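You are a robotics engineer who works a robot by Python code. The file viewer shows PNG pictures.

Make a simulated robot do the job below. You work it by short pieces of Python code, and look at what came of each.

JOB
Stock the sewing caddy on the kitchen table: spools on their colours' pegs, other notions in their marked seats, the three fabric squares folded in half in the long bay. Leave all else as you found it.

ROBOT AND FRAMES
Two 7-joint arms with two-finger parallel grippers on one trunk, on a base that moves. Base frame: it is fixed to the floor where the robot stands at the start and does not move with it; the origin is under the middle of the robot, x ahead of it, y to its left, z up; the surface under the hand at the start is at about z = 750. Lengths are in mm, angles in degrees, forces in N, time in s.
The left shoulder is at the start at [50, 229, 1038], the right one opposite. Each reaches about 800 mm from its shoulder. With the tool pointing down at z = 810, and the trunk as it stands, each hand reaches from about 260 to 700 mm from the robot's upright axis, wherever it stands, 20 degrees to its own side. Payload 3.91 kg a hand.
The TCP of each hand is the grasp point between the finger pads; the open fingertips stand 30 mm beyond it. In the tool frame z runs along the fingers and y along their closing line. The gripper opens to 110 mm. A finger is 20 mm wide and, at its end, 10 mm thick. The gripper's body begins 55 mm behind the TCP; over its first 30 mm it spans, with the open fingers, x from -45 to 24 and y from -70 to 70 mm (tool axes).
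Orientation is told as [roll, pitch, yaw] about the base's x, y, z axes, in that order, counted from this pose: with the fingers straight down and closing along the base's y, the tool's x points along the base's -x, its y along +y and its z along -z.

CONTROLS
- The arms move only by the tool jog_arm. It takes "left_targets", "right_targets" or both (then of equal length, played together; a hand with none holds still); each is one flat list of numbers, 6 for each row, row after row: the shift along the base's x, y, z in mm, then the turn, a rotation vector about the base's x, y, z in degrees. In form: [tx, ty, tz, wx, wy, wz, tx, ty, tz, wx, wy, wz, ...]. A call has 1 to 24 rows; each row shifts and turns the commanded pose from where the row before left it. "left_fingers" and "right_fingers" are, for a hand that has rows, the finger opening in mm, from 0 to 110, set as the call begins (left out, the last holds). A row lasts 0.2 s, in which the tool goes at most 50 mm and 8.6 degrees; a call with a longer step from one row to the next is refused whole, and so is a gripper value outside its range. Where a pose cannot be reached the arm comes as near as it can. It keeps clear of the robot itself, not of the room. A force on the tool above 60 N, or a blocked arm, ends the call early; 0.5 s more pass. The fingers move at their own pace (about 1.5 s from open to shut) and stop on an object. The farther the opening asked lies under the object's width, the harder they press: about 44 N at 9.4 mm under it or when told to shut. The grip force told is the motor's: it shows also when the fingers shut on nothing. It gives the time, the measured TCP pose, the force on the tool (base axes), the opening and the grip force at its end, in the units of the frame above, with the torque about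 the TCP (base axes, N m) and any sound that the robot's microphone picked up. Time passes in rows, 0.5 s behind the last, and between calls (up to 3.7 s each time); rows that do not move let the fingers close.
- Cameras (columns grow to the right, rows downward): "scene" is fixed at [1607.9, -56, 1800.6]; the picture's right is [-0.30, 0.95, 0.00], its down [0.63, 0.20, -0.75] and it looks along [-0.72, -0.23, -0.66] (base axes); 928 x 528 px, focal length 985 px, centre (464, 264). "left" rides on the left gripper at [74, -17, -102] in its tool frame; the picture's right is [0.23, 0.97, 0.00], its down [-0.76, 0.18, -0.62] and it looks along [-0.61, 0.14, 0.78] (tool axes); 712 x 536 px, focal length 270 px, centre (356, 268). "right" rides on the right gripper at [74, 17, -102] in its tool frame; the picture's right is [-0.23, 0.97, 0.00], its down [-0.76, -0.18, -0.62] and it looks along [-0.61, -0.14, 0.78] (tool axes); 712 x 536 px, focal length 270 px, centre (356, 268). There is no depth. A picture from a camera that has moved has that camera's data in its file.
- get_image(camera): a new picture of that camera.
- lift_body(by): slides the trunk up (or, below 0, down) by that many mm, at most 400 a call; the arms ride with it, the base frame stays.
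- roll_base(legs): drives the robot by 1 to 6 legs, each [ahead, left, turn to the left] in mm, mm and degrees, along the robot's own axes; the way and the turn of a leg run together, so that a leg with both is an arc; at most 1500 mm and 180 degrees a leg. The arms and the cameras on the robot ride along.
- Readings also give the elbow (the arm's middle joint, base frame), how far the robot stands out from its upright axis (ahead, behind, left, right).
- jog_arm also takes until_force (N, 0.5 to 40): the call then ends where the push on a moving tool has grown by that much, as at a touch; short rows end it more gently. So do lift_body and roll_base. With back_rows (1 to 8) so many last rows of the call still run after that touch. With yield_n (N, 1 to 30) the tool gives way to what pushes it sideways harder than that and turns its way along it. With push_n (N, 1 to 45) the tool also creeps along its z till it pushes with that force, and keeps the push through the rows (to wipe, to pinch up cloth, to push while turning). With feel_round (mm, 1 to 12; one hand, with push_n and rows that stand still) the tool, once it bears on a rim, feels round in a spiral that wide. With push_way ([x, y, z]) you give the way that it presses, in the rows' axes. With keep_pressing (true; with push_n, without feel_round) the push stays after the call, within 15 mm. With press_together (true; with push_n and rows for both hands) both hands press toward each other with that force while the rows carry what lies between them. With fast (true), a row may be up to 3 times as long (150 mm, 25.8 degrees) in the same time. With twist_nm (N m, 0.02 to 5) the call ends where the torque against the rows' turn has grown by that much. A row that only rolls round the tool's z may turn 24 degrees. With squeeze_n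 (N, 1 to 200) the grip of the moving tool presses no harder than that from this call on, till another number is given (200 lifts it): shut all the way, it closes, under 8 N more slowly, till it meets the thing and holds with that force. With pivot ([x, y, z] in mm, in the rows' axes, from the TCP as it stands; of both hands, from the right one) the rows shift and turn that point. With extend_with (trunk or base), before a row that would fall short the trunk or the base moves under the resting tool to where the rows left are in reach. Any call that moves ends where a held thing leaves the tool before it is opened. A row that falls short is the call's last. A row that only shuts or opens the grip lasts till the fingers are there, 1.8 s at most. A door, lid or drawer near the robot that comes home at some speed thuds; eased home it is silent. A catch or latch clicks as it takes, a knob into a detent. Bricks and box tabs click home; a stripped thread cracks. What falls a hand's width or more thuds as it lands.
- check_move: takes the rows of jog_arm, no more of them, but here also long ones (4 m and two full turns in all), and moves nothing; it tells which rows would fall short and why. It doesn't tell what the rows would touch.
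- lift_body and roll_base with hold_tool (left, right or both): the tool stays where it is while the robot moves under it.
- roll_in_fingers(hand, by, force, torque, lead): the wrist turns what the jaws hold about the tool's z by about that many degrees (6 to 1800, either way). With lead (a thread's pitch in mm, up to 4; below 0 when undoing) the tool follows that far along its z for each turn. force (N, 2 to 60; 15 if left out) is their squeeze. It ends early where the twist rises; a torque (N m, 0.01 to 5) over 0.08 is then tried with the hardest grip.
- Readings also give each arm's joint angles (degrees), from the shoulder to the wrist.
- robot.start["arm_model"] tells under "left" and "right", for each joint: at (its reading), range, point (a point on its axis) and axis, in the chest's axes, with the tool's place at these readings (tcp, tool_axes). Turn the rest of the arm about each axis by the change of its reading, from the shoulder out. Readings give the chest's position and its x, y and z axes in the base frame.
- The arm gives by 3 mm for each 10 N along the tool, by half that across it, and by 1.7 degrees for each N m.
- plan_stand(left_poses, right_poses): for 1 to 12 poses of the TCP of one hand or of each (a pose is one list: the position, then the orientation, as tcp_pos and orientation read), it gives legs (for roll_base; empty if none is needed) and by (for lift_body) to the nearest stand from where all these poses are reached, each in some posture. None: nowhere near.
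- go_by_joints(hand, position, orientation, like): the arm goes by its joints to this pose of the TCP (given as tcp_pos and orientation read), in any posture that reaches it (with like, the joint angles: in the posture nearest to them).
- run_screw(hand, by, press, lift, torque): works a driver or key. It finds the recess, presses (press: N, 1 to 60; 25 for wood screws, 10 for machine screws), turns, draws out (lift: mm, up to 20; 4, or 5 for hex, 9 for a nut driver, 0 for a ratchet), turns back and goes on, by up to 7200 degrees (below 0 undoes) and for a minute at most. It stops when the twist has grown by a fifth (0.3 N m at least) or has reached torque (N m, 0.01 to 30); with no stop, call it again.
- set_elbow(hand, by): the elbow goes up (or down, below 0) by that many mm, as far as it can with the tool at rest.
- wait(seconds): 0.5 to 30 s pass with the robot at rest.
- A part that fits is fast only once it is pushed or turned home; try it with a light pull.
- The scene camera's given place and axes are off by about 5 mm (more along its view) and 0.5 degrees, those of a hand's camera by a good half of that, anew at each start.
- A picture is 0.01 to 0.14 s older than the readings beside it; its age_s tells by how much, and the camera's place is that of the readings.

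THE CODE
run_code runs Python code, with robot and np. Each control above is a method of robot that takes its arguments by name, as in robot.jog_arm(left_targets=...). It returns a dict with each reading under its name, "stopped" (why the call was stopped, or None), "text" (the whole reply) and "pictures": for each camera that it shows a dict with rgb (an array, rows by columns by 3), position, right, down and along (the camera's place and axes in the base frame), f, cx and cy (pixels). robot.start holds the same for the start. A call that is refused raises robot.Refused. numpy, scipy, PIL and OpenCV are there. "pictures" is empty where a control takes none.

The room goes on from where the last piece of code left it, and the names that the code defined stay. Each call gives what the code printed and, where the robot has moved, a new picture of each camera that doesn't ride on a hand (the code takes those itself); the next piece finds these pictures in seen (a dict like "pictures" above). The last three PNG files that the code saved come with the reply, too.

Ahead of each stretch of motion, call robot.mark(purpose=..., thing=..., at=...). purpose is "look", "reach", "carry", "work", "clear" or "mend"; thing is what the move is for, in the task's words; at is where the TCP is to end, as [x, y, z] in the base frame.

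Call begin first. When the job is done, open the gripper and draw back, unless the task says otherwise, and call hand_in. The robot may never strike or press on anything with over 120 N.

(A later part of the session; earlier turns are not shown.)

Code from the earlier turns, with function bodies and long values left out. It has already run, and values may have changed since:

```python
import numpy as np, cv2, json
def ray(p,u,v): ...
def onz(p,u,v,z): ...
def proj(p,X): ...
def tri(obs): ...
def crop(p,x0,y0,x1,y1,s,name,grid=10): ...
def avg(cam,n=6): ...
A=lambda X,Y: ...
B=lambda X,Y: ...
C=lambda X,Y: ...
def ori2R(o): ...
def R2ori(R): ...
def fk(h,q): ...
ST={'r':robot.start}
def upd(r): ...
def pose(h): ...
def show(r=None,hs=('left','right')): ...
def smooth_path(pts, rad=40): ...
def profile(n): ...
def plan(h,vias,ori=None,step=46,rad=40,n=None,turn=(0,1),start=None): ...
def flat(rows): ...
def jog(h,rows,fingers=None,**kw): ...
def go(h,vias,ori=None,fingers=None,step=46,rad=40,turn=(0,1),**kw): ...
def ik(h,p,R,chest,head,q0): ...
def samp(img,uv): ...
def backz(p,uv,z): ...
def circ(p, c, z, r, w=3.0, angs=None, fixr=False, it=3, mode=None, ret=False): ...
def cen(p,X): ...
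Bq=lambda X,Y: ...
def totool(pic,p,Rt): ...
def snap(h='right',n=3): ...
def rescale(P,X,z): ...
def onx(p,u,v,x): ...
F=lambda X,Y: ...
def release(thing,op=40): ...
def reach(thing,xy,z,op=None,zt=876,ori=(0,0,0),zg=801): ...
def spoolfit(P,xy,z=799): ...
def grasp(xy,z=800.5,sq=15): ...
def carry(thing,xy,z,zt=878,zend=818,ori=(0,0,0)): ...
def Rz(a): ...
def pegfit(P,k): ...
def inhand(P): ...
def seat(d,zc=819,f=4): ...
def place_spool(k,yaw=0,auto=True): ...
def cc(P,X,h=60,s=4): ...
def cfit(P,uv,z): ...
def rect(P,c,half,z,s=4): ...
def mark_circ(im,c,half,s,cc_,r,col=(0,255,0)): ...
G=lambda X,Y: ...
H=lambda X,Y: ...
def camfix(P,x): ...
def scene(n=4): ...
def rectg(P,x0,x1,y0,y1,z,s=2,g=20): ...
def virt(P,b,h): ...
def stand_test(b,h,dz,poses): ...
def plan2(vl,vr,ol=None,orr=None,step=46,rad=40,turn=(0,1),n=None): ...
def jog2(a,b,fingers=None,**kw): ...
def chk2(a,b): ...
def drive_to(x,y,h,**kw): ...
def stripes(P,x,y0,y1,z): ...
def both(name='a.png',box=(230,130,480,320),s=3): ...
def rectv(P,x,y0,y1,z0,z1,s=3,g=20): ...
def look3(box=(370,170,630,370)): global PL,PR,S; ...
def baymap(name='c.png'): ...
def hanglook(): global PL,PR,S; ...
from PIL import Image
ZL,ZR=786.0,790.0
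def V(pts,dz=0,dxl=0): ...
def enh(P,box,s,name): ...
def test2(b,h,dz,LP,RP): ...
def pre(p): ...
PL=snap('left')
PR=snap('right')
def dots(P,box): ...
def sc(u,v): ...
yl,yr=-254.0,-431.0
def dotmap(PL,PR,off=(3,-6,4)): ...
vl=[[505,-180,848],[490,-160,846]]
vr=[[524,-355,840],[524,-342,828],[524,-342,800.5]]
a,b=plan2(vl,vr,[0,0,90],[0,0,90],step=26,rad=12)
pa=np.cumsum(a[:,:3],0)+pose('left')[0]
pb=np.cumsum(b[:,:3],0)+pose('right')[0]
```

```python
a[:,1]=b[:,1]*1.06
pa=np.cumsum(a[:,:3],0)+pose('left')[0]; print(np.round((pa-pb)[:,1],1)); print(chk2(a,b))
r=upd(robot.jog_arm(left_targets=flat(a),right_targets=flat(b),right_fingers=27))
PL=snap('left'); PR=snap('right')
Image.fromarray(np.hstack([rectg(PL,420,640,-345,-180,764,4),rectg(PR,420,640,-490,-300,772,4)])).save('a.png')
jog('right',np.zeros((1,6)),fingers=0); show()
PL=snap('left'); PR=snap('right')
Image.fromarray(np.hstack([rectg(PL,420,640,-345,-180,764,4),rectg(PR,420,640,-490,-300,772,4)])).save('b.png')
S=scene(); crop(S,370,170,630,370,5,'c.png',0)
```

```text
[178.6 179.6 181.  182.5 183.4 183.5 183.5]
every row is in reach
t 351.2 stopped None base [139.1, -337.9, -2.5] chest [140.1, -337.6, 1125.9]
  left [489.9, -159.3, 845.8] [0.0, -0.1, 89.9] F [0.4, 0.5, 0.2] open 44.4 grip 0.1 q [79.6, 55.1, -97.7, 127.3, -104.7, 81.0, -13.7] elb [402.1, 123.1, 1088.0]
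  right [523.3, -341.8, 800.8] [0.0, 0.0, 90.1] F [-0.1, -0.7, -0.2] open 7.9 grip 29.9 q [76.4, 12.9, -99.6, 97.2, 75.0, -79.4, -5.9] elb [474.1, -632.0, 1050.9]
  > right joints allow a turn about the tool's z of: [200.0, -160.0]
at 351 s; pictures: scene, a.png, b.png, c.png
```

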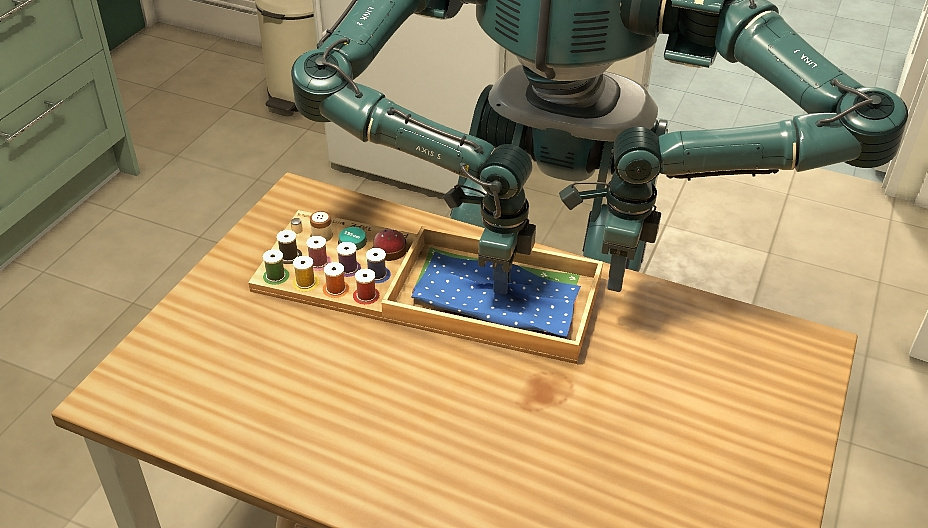

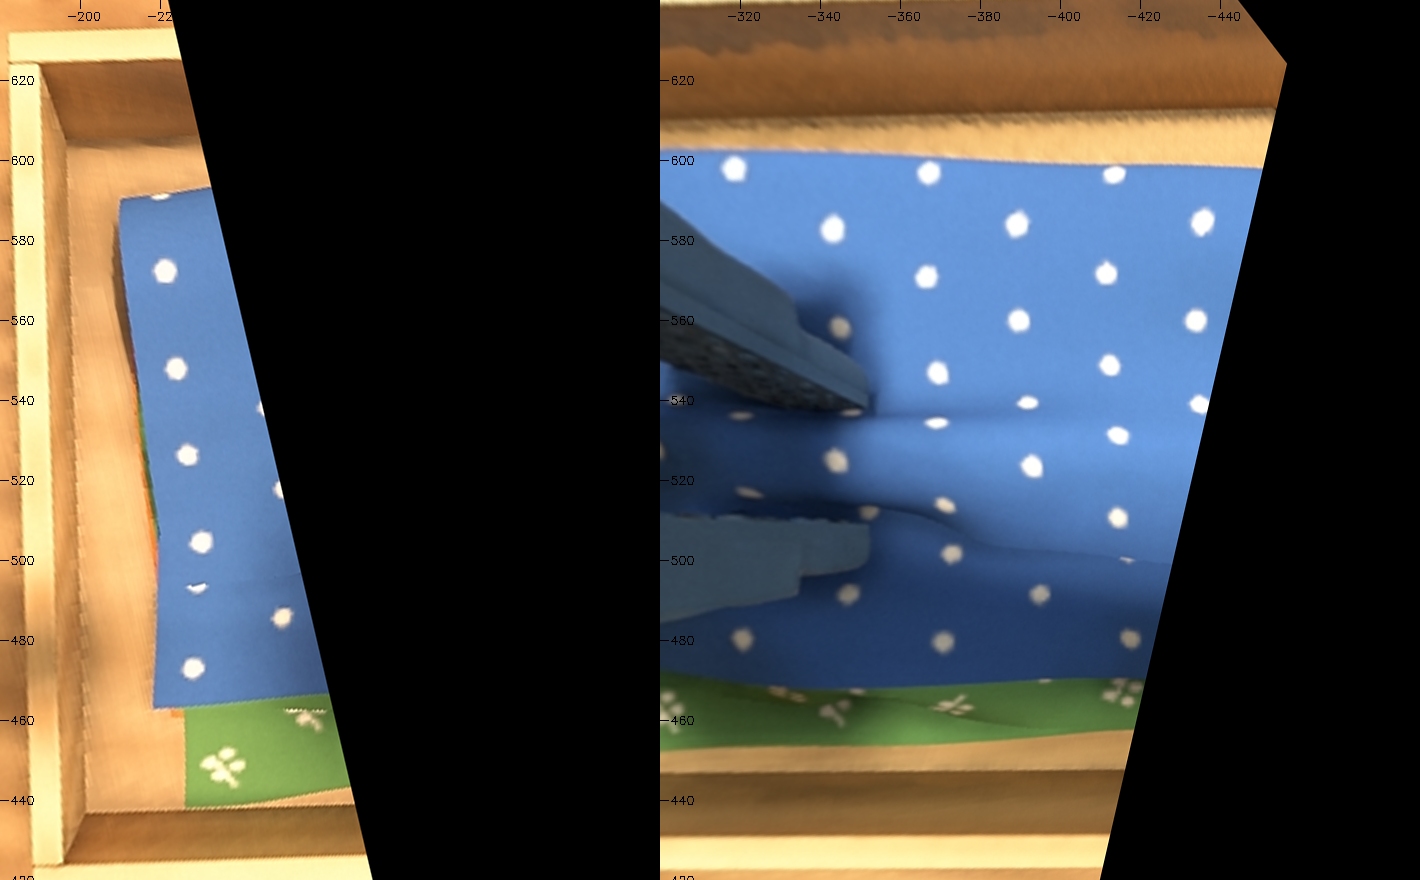

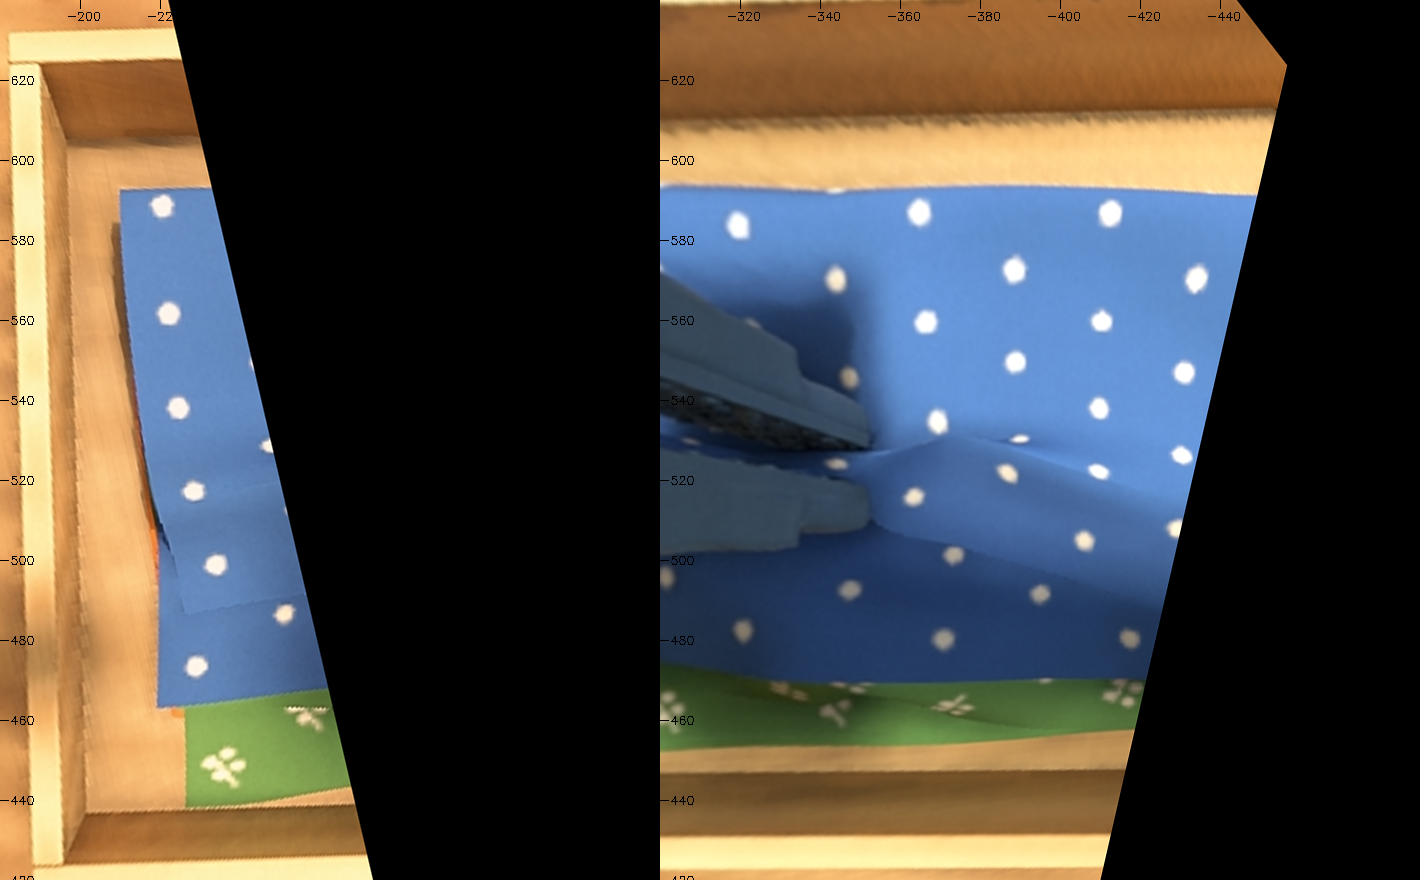

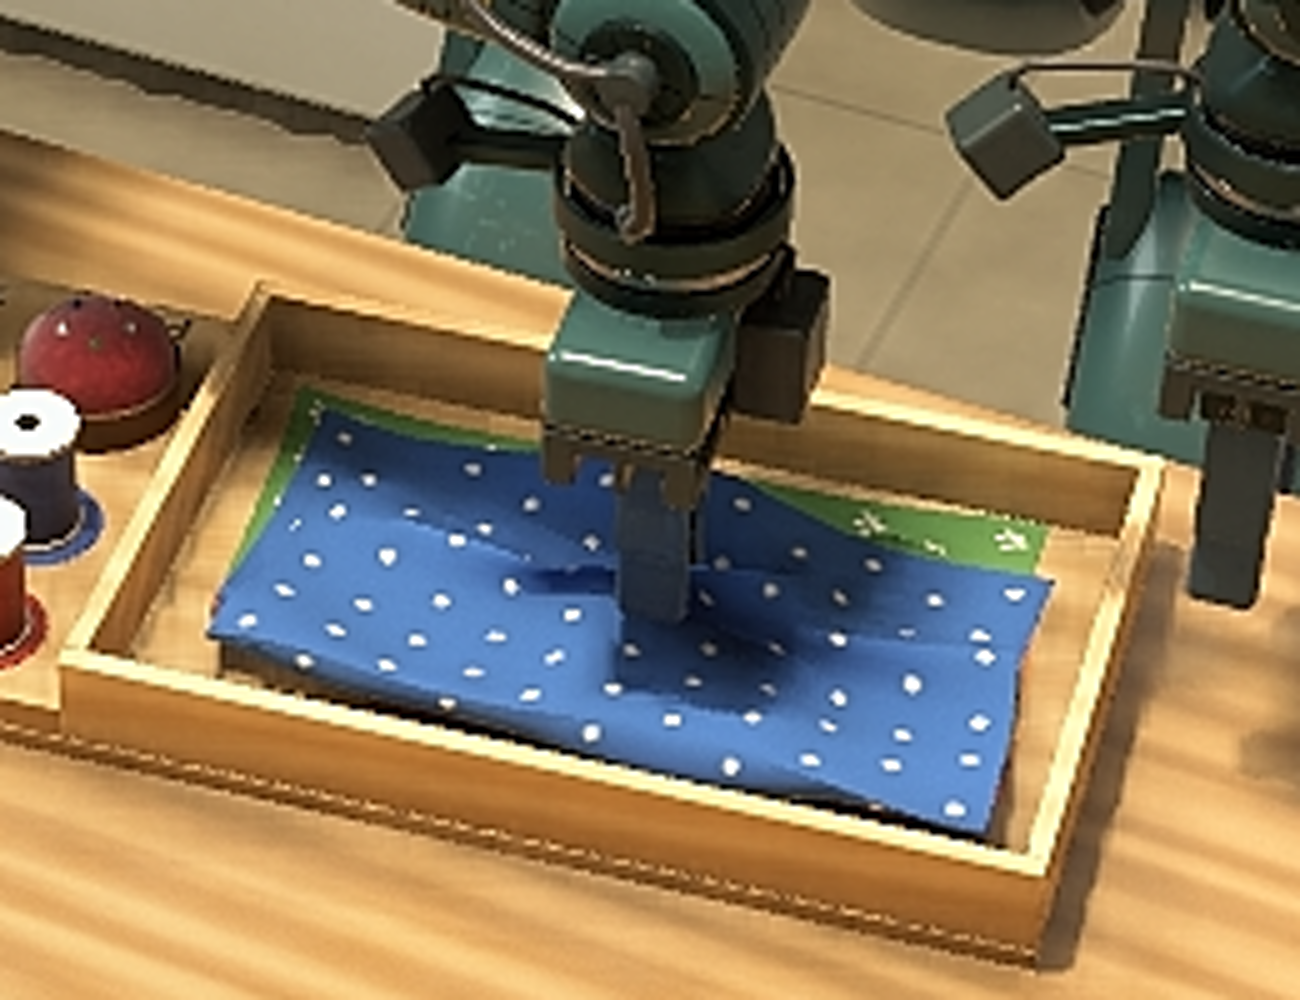

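```python
r=upd(robot.wait(seconds=0.5)); show(hs=('right',))
PR=snap('right'); enh(PR,(250,60,500,320),4,'a.png'); crop(PR,320,180,400,260,12,'b.png',0)
```

```text
t 351.7 stopped None base [139.1, -337.9, -2.5] chest [140.1, -337.6, 1125.9]
  right [523.3, -341.8, 800.8] [0.0, 0.0, 90.1] F [-0.1, -0.6, -0.3] open 7.9 grip 30.0 q [76.4, 12.9, -99.6, 97.2, 75.0, -79.4, -5.9] elb [474.1, -632.0, 1050.9]
at 352 s; pictures: scene, a.png, b.png
```

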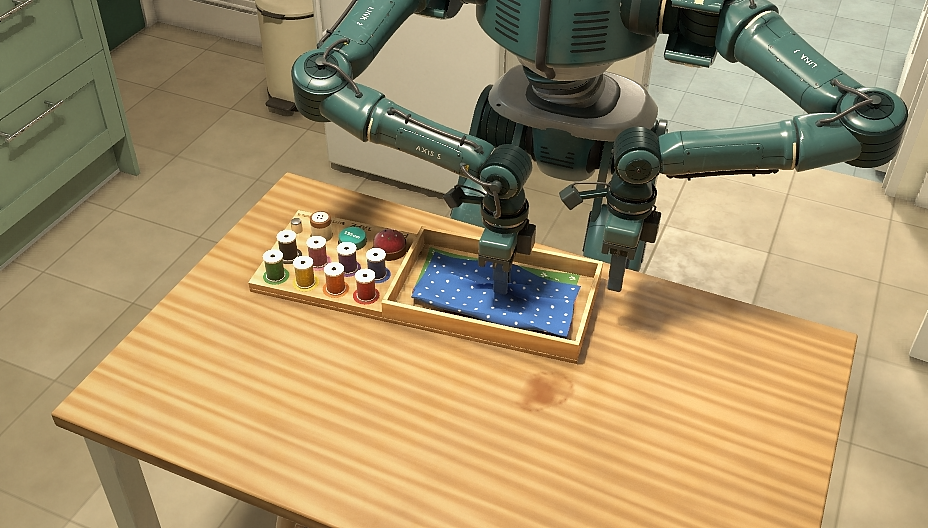

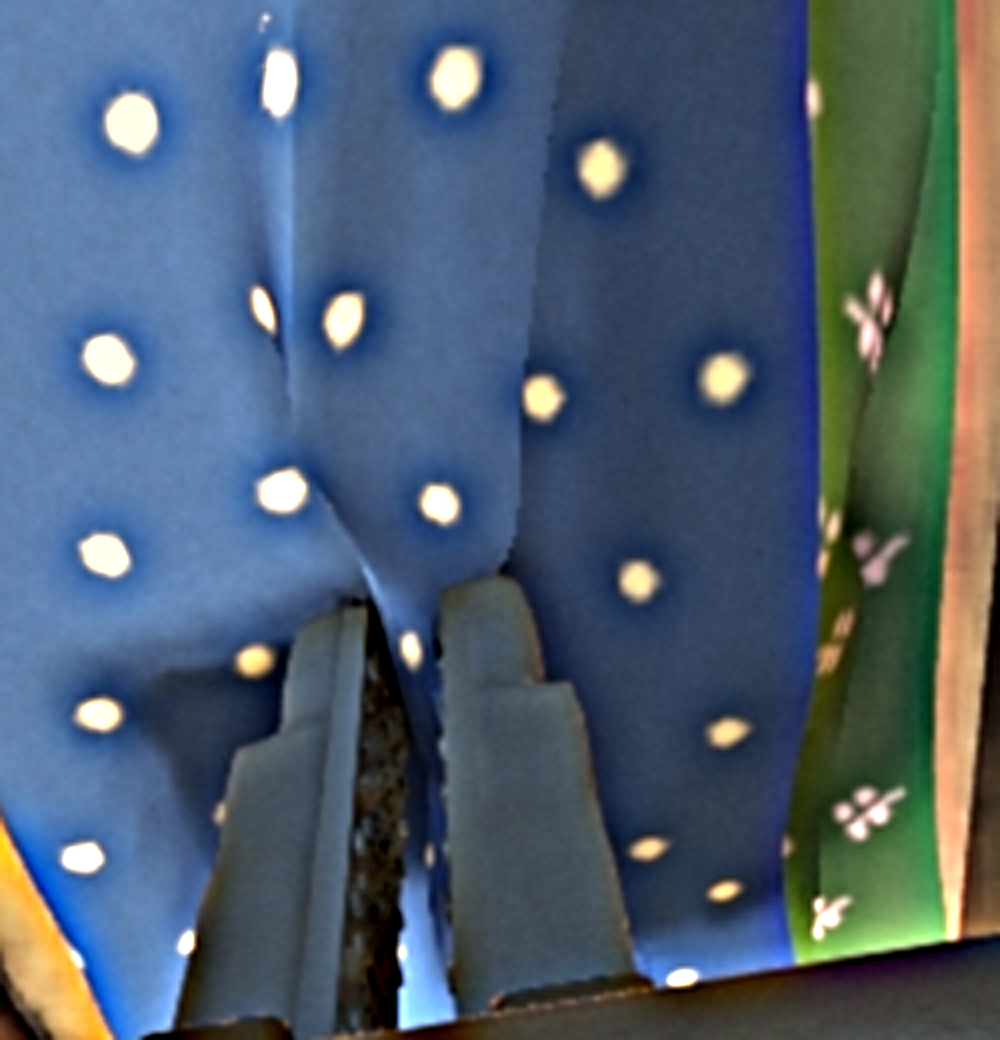

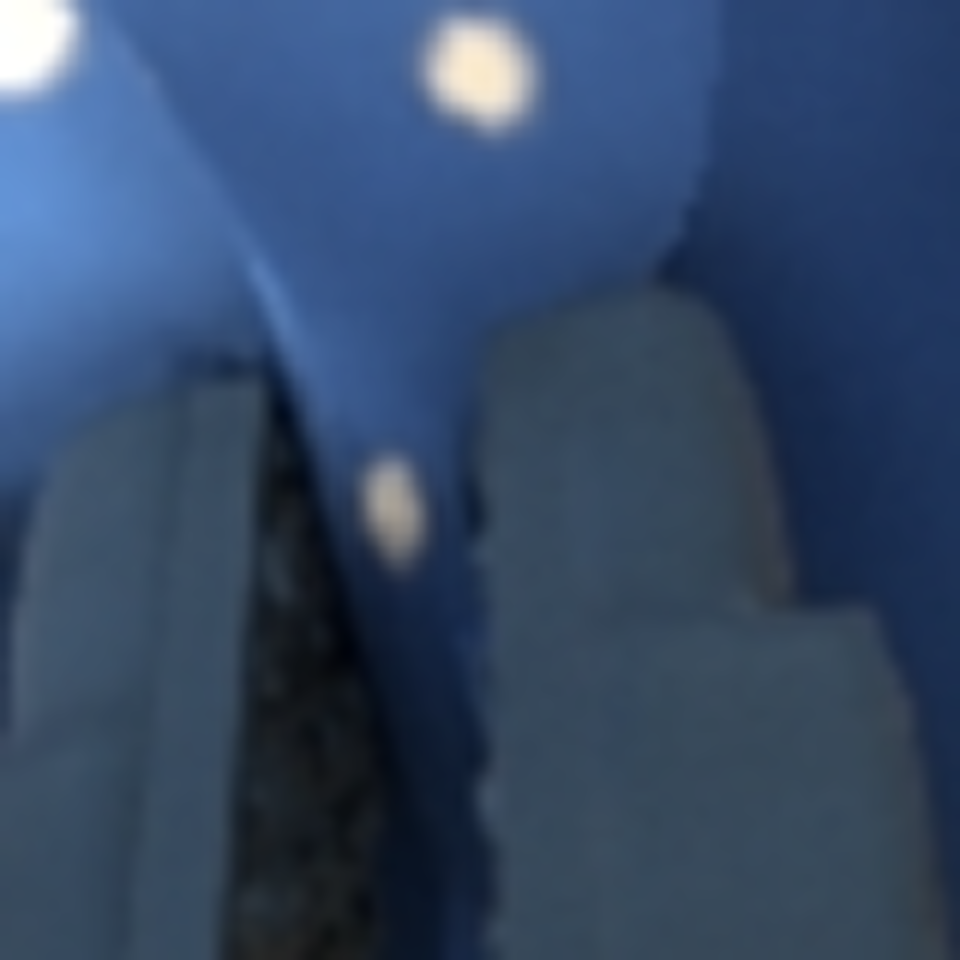

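```python
rows=np.array([[-1,0,4],[-4,0,5],[-7,0,1],[-5,0,0],[-2,0,0]],float)
jog('right',np.hstack([rows,np.zeros((len(rows),3))])); show(hs=('right',))
def look4():
    global PL,PR,S
    PL=snap('left'); PR=snap('right'); S=scene()
    Image.fromarray(np.hstack([rectg(PL,420,640,-270,-180,764,4),rectg(PR,420,640,-490,-260,772,4)])).save('a.png')
    im=rectg(S,420,620,-500,-190,772,4).astype(np.float32); bl=cv2.GaussianBlur(im,(0,0),25)
    Image.fromarray(np.clip((im-bl*0.6)*2.0+10,0,255).astype(np.uint8)).save('b.png')
    enh(PR,(230,0,520,320),3,'c.png')
look4()
```

```text
t 353.0 stopped None base [139.1, -337.9, -2.5] chest [140.1, -337.6, 1125.9]
  right [504.9, -341.9, 810.9] [-0.1, 0.0, 90.1] F [-0.1, -0.8, -0.2] open 7.9 grip 29.6 q [76.9, 13.7, -99.2, 101.9, 74.8, -80.9, -2.3] elb [474.0, -636.0, 1054.1]
  > right joints allow a turn about the tool's z of: [190.0, -170.0]
at 353 s; pictures: scene, a.png, b.png, c.png
```

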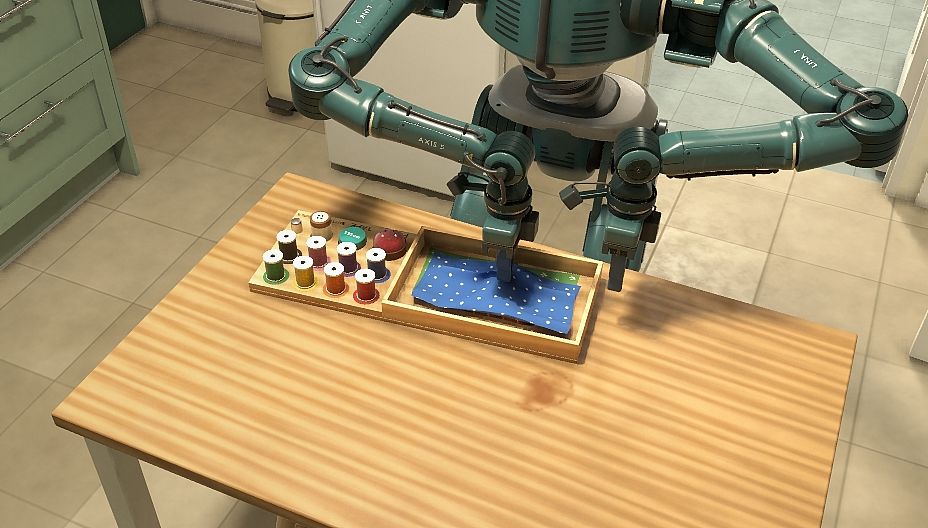

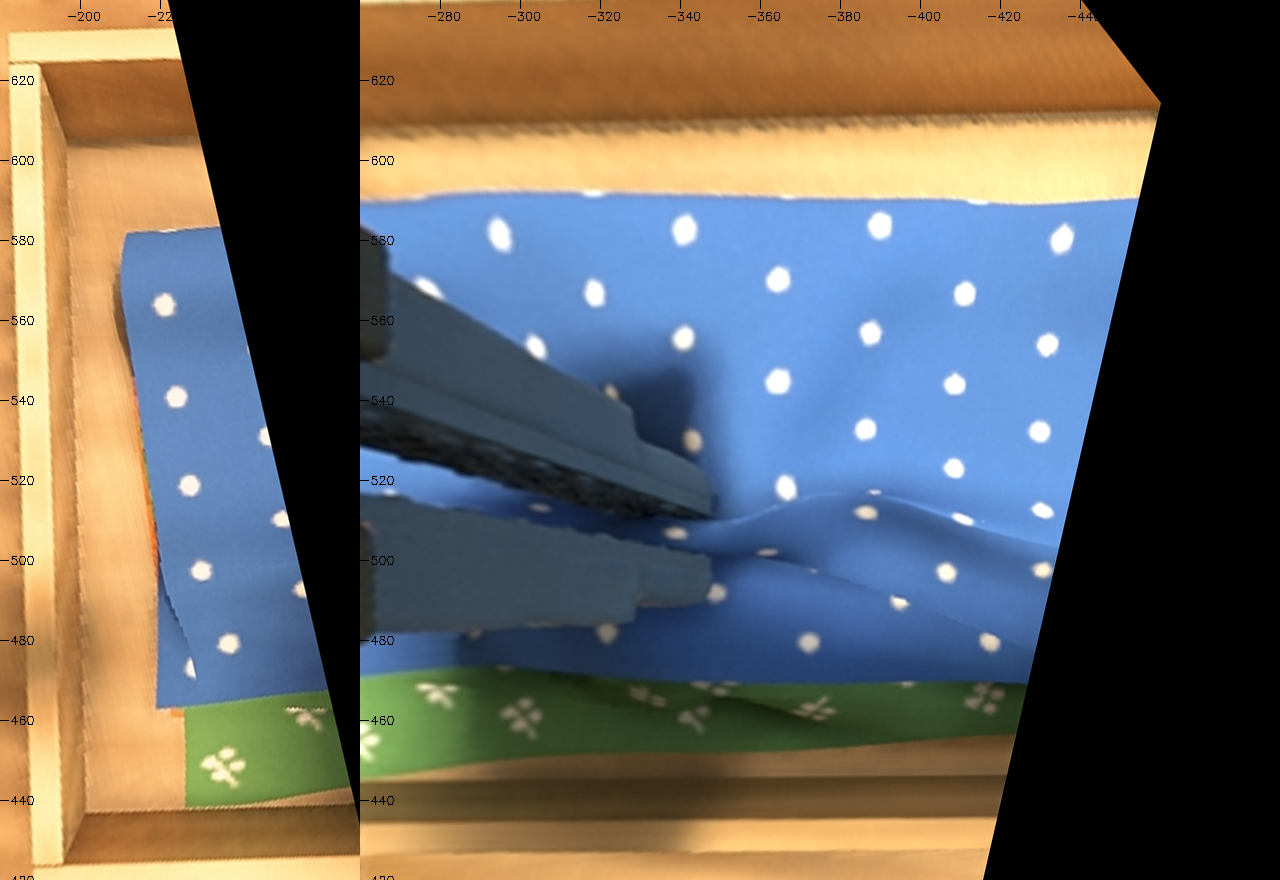

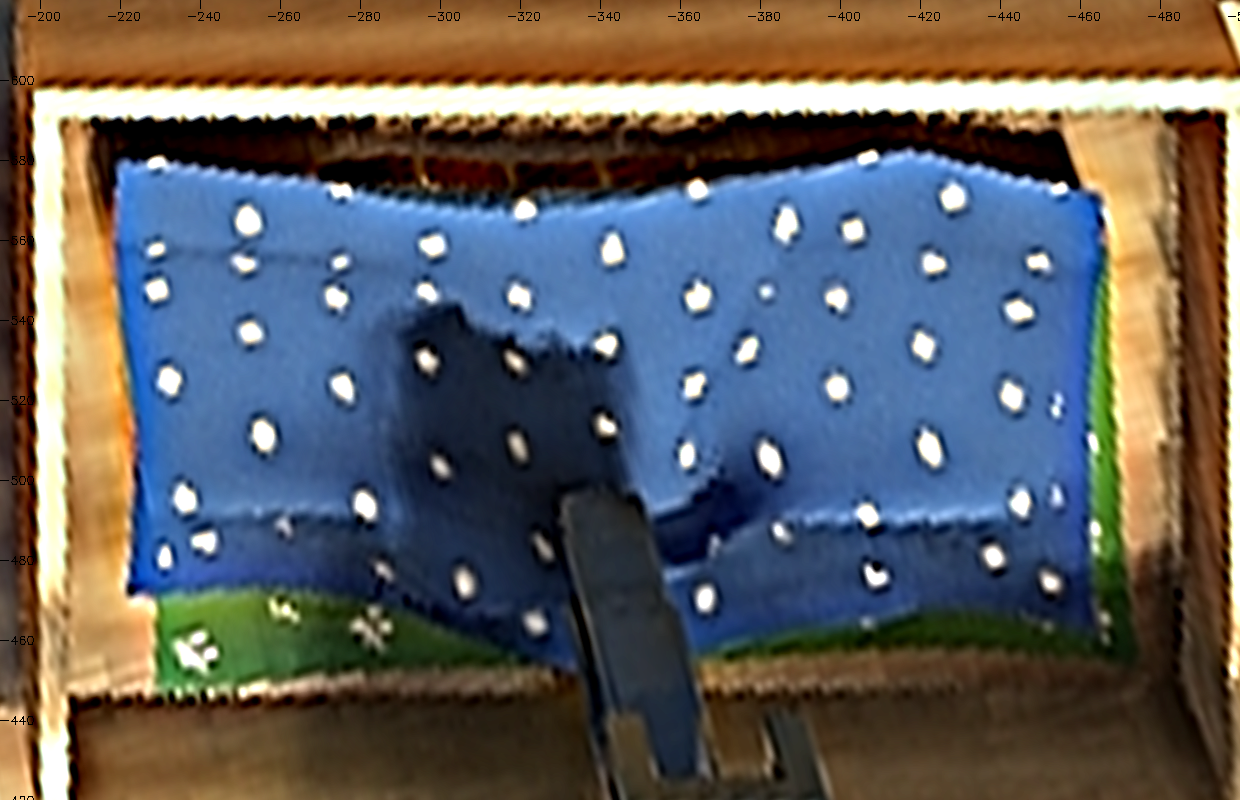

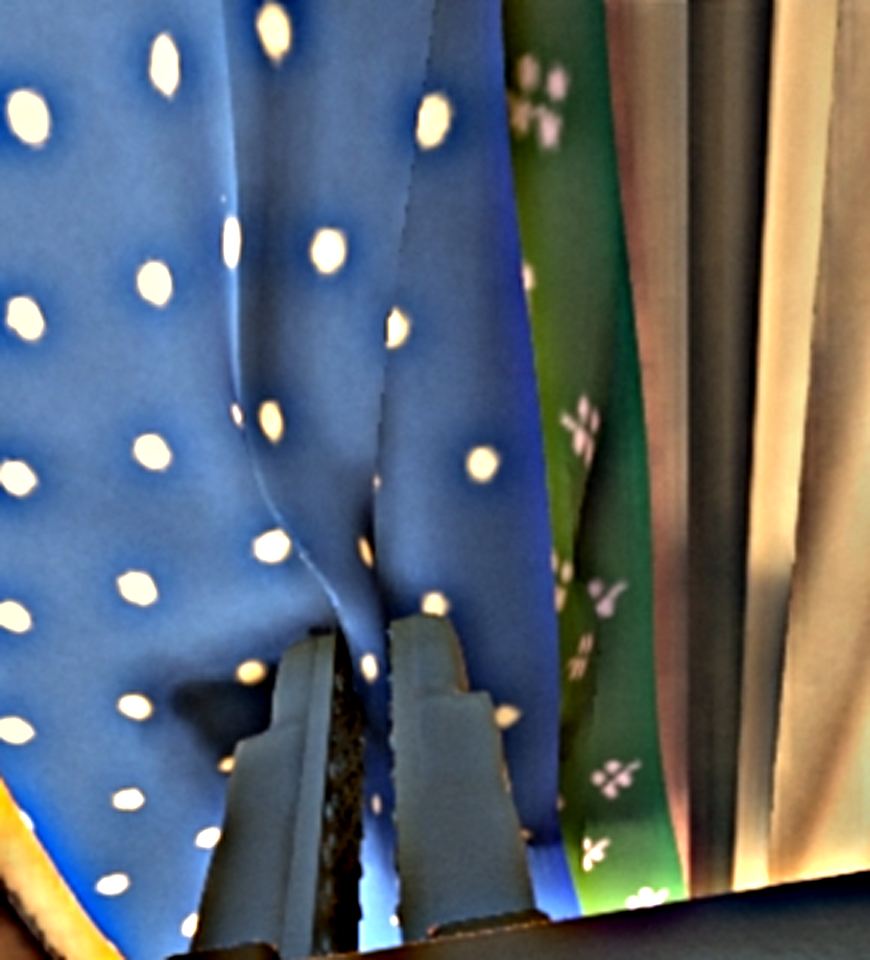

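```python
rows=np.array([[0,0,4],[-1,0,8],[-1,0,5]],float)
jog('right',np.hstack([rows,np.zeros((len(rows),3))])); show(hs=('right',)); look4()
```

```text
t 354.0 stopped None base [139.1, -337.8, -2.5] chest [140.1, -337.5, 1124.7]
  right [502.7, -341.6, 827.4] [0.0, 0.0, 90.1] F [-0.2, -0.6, -0.4] open 7.9 grip 30.0 q [79.4, 13.9, -98.8, 103.6, 77.2, -81.6, -1.3] elb [477.2, -637.1, 1066.0]
  > right joints allow a turn about the tool's z of: [190.0, -170.0]
at 354 s; pictures: scene, a.png, b.png, c.png
```

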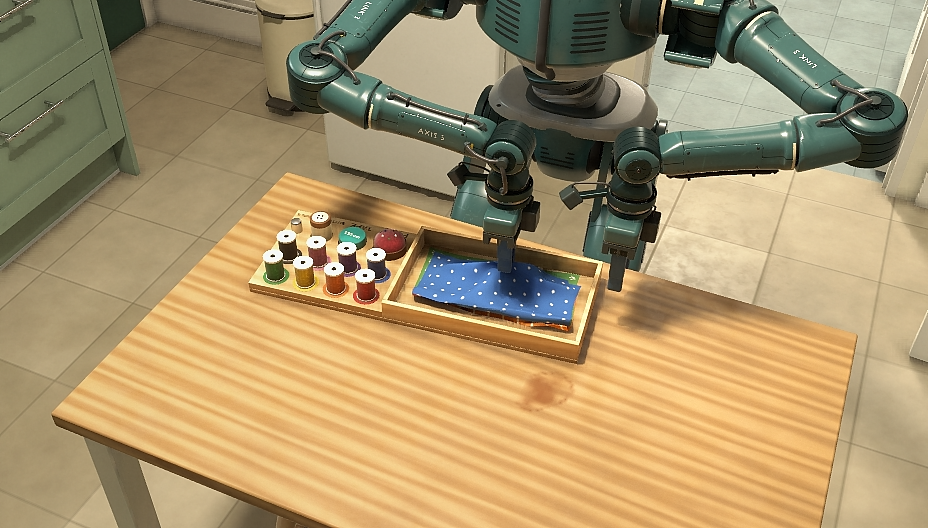

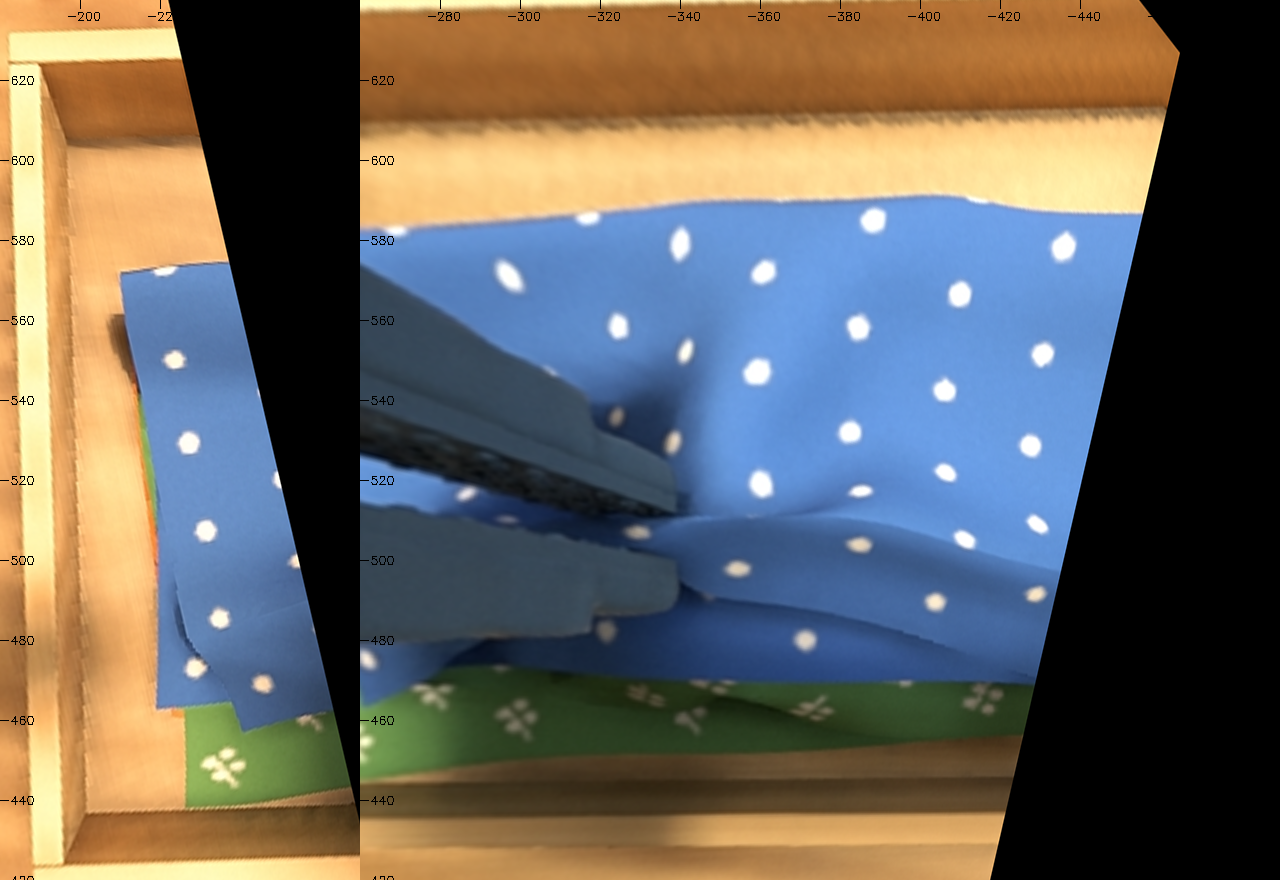

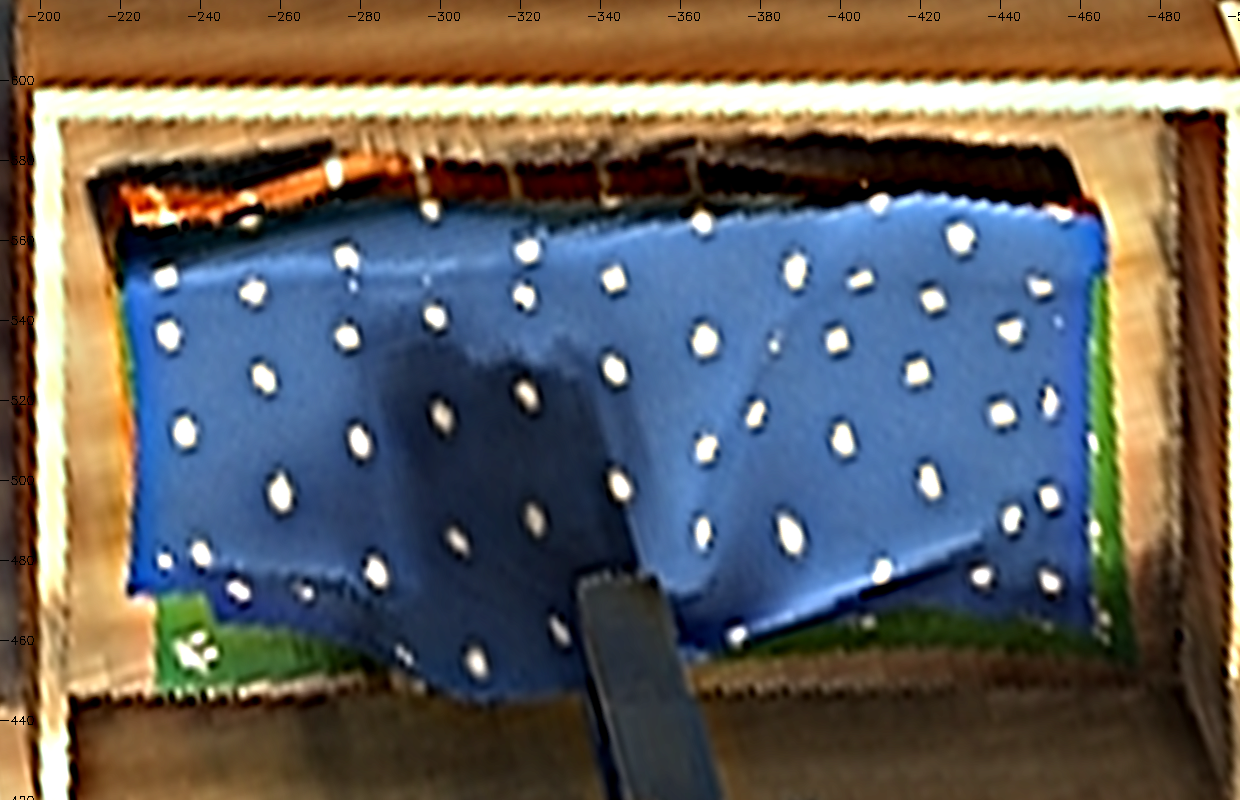

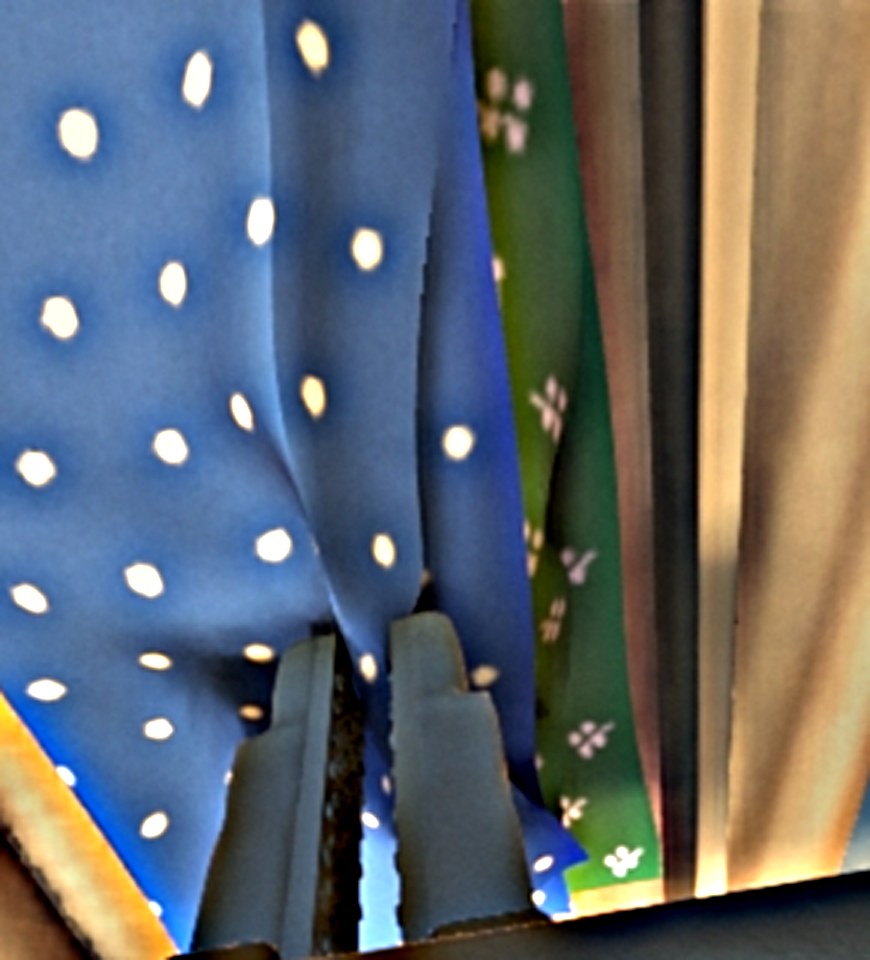

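```python
rows=np.array([[3,0,-3],[5,0,-8],[4,0,-10],[1,0,-8],[0,0,-4.5]],float)
jog('right',np.hstack([rows,np.zeros((len(rows),3))])); show(hs=('right',)); look4()
```

```text
t 355.6 stopped None base [139.1, -337.9, -2.5] chest [140.1, -337.4, 1124.8]
  right [515.6, -341.4, 794.2] [0.0, 0.0, 90.1] F [-0.3, -0.6, 1.0] open 8.2 grip 29.9 q [76.3, 12.9, -100.7, 98.4, 74.5, -78.7, -4.5] elb [474.0, -632.2, 1049.2]
  > right joints allow a turn about the tool's z of: [200.0, -170.0]
at 356 s; pictures: scene, a.png, b.png, c.png
```

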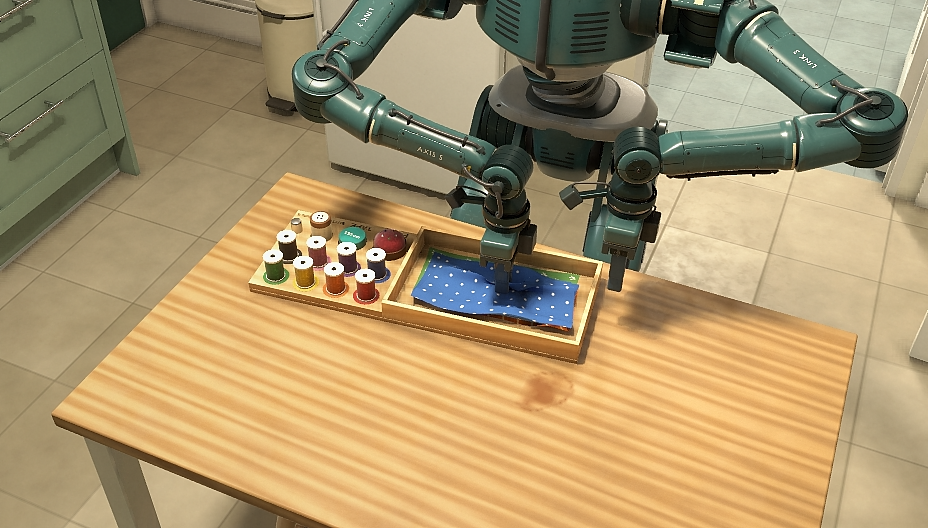

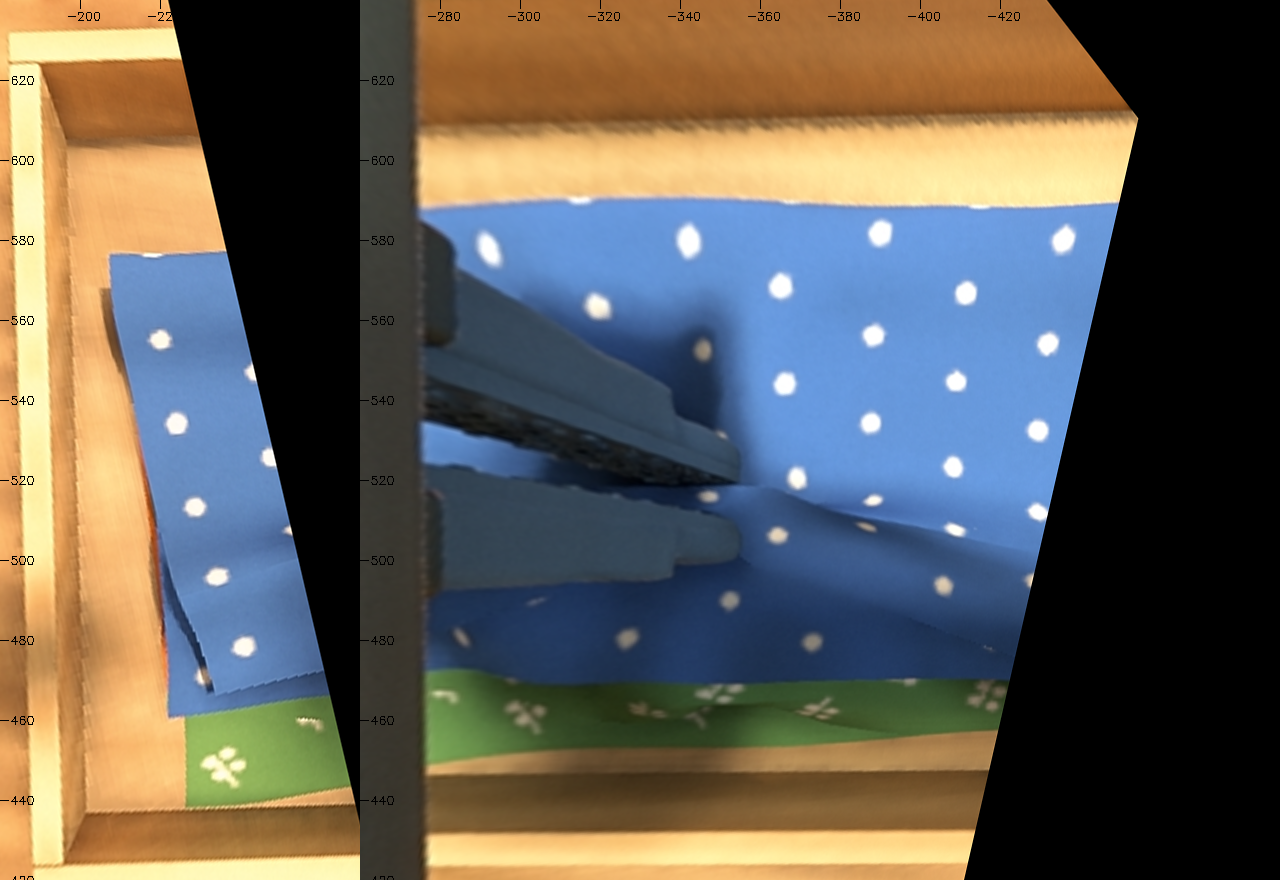

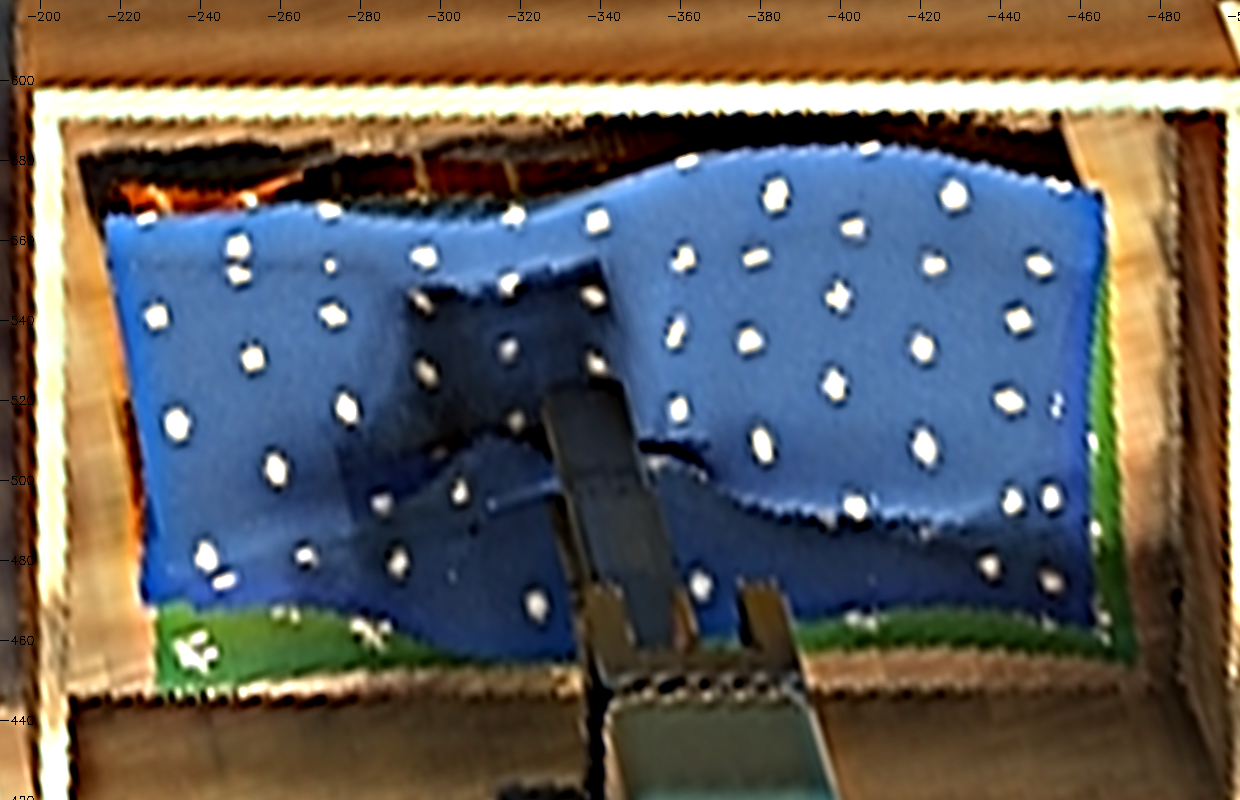

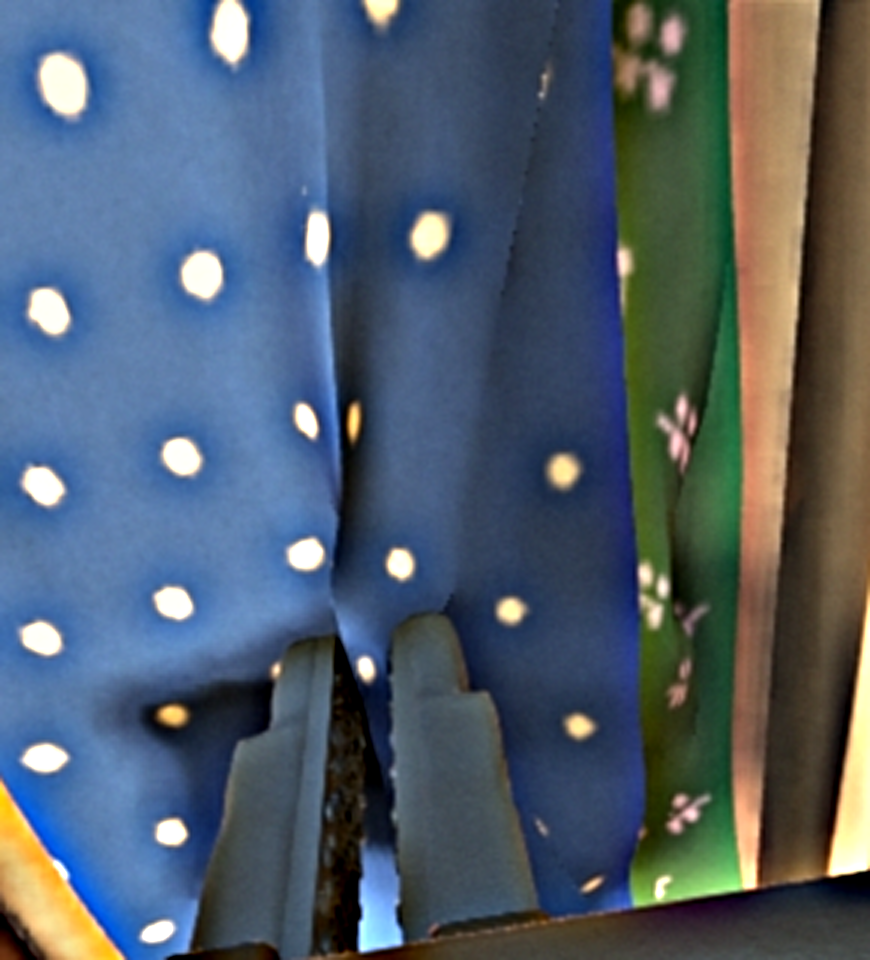

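```python
jog('right',np.zeros((4,6)),push_n=3.5); r=ST['r']; print(r['right_tcp_pos'],r['right_ft_force'])
rows=np.array([[-9,0,0],[-4,0,0],[0,0,0]],float)
jog('right',np.hstack([rows,np.zeros((len(rows),3))]),fingers=36); show(hs=('right',)); look4()
```

```text
[515.7, -341.6, 793.2] [-0.1, -0.6, 3.4]
t 357.8 stopped None base [139.1, -337.9, -2.5] chest [140.1, -337.5, 1124.8]
  right [502.6, -342.1, 791.9] [0.0, 0.1, 90.1] F [0.1, -0.4, -0.1] open 36.2 grip 0.1 q [75.8, 13.3, -101.2, 100.8, 73.4, -78.9, -2.2] elb [473.1, -634.1, 1046.0]
  > right joints allow a turn about the tool's z of: [200.0, -170.0]
at 358 s; pictures: scene, a.png, b.png, c.png
```

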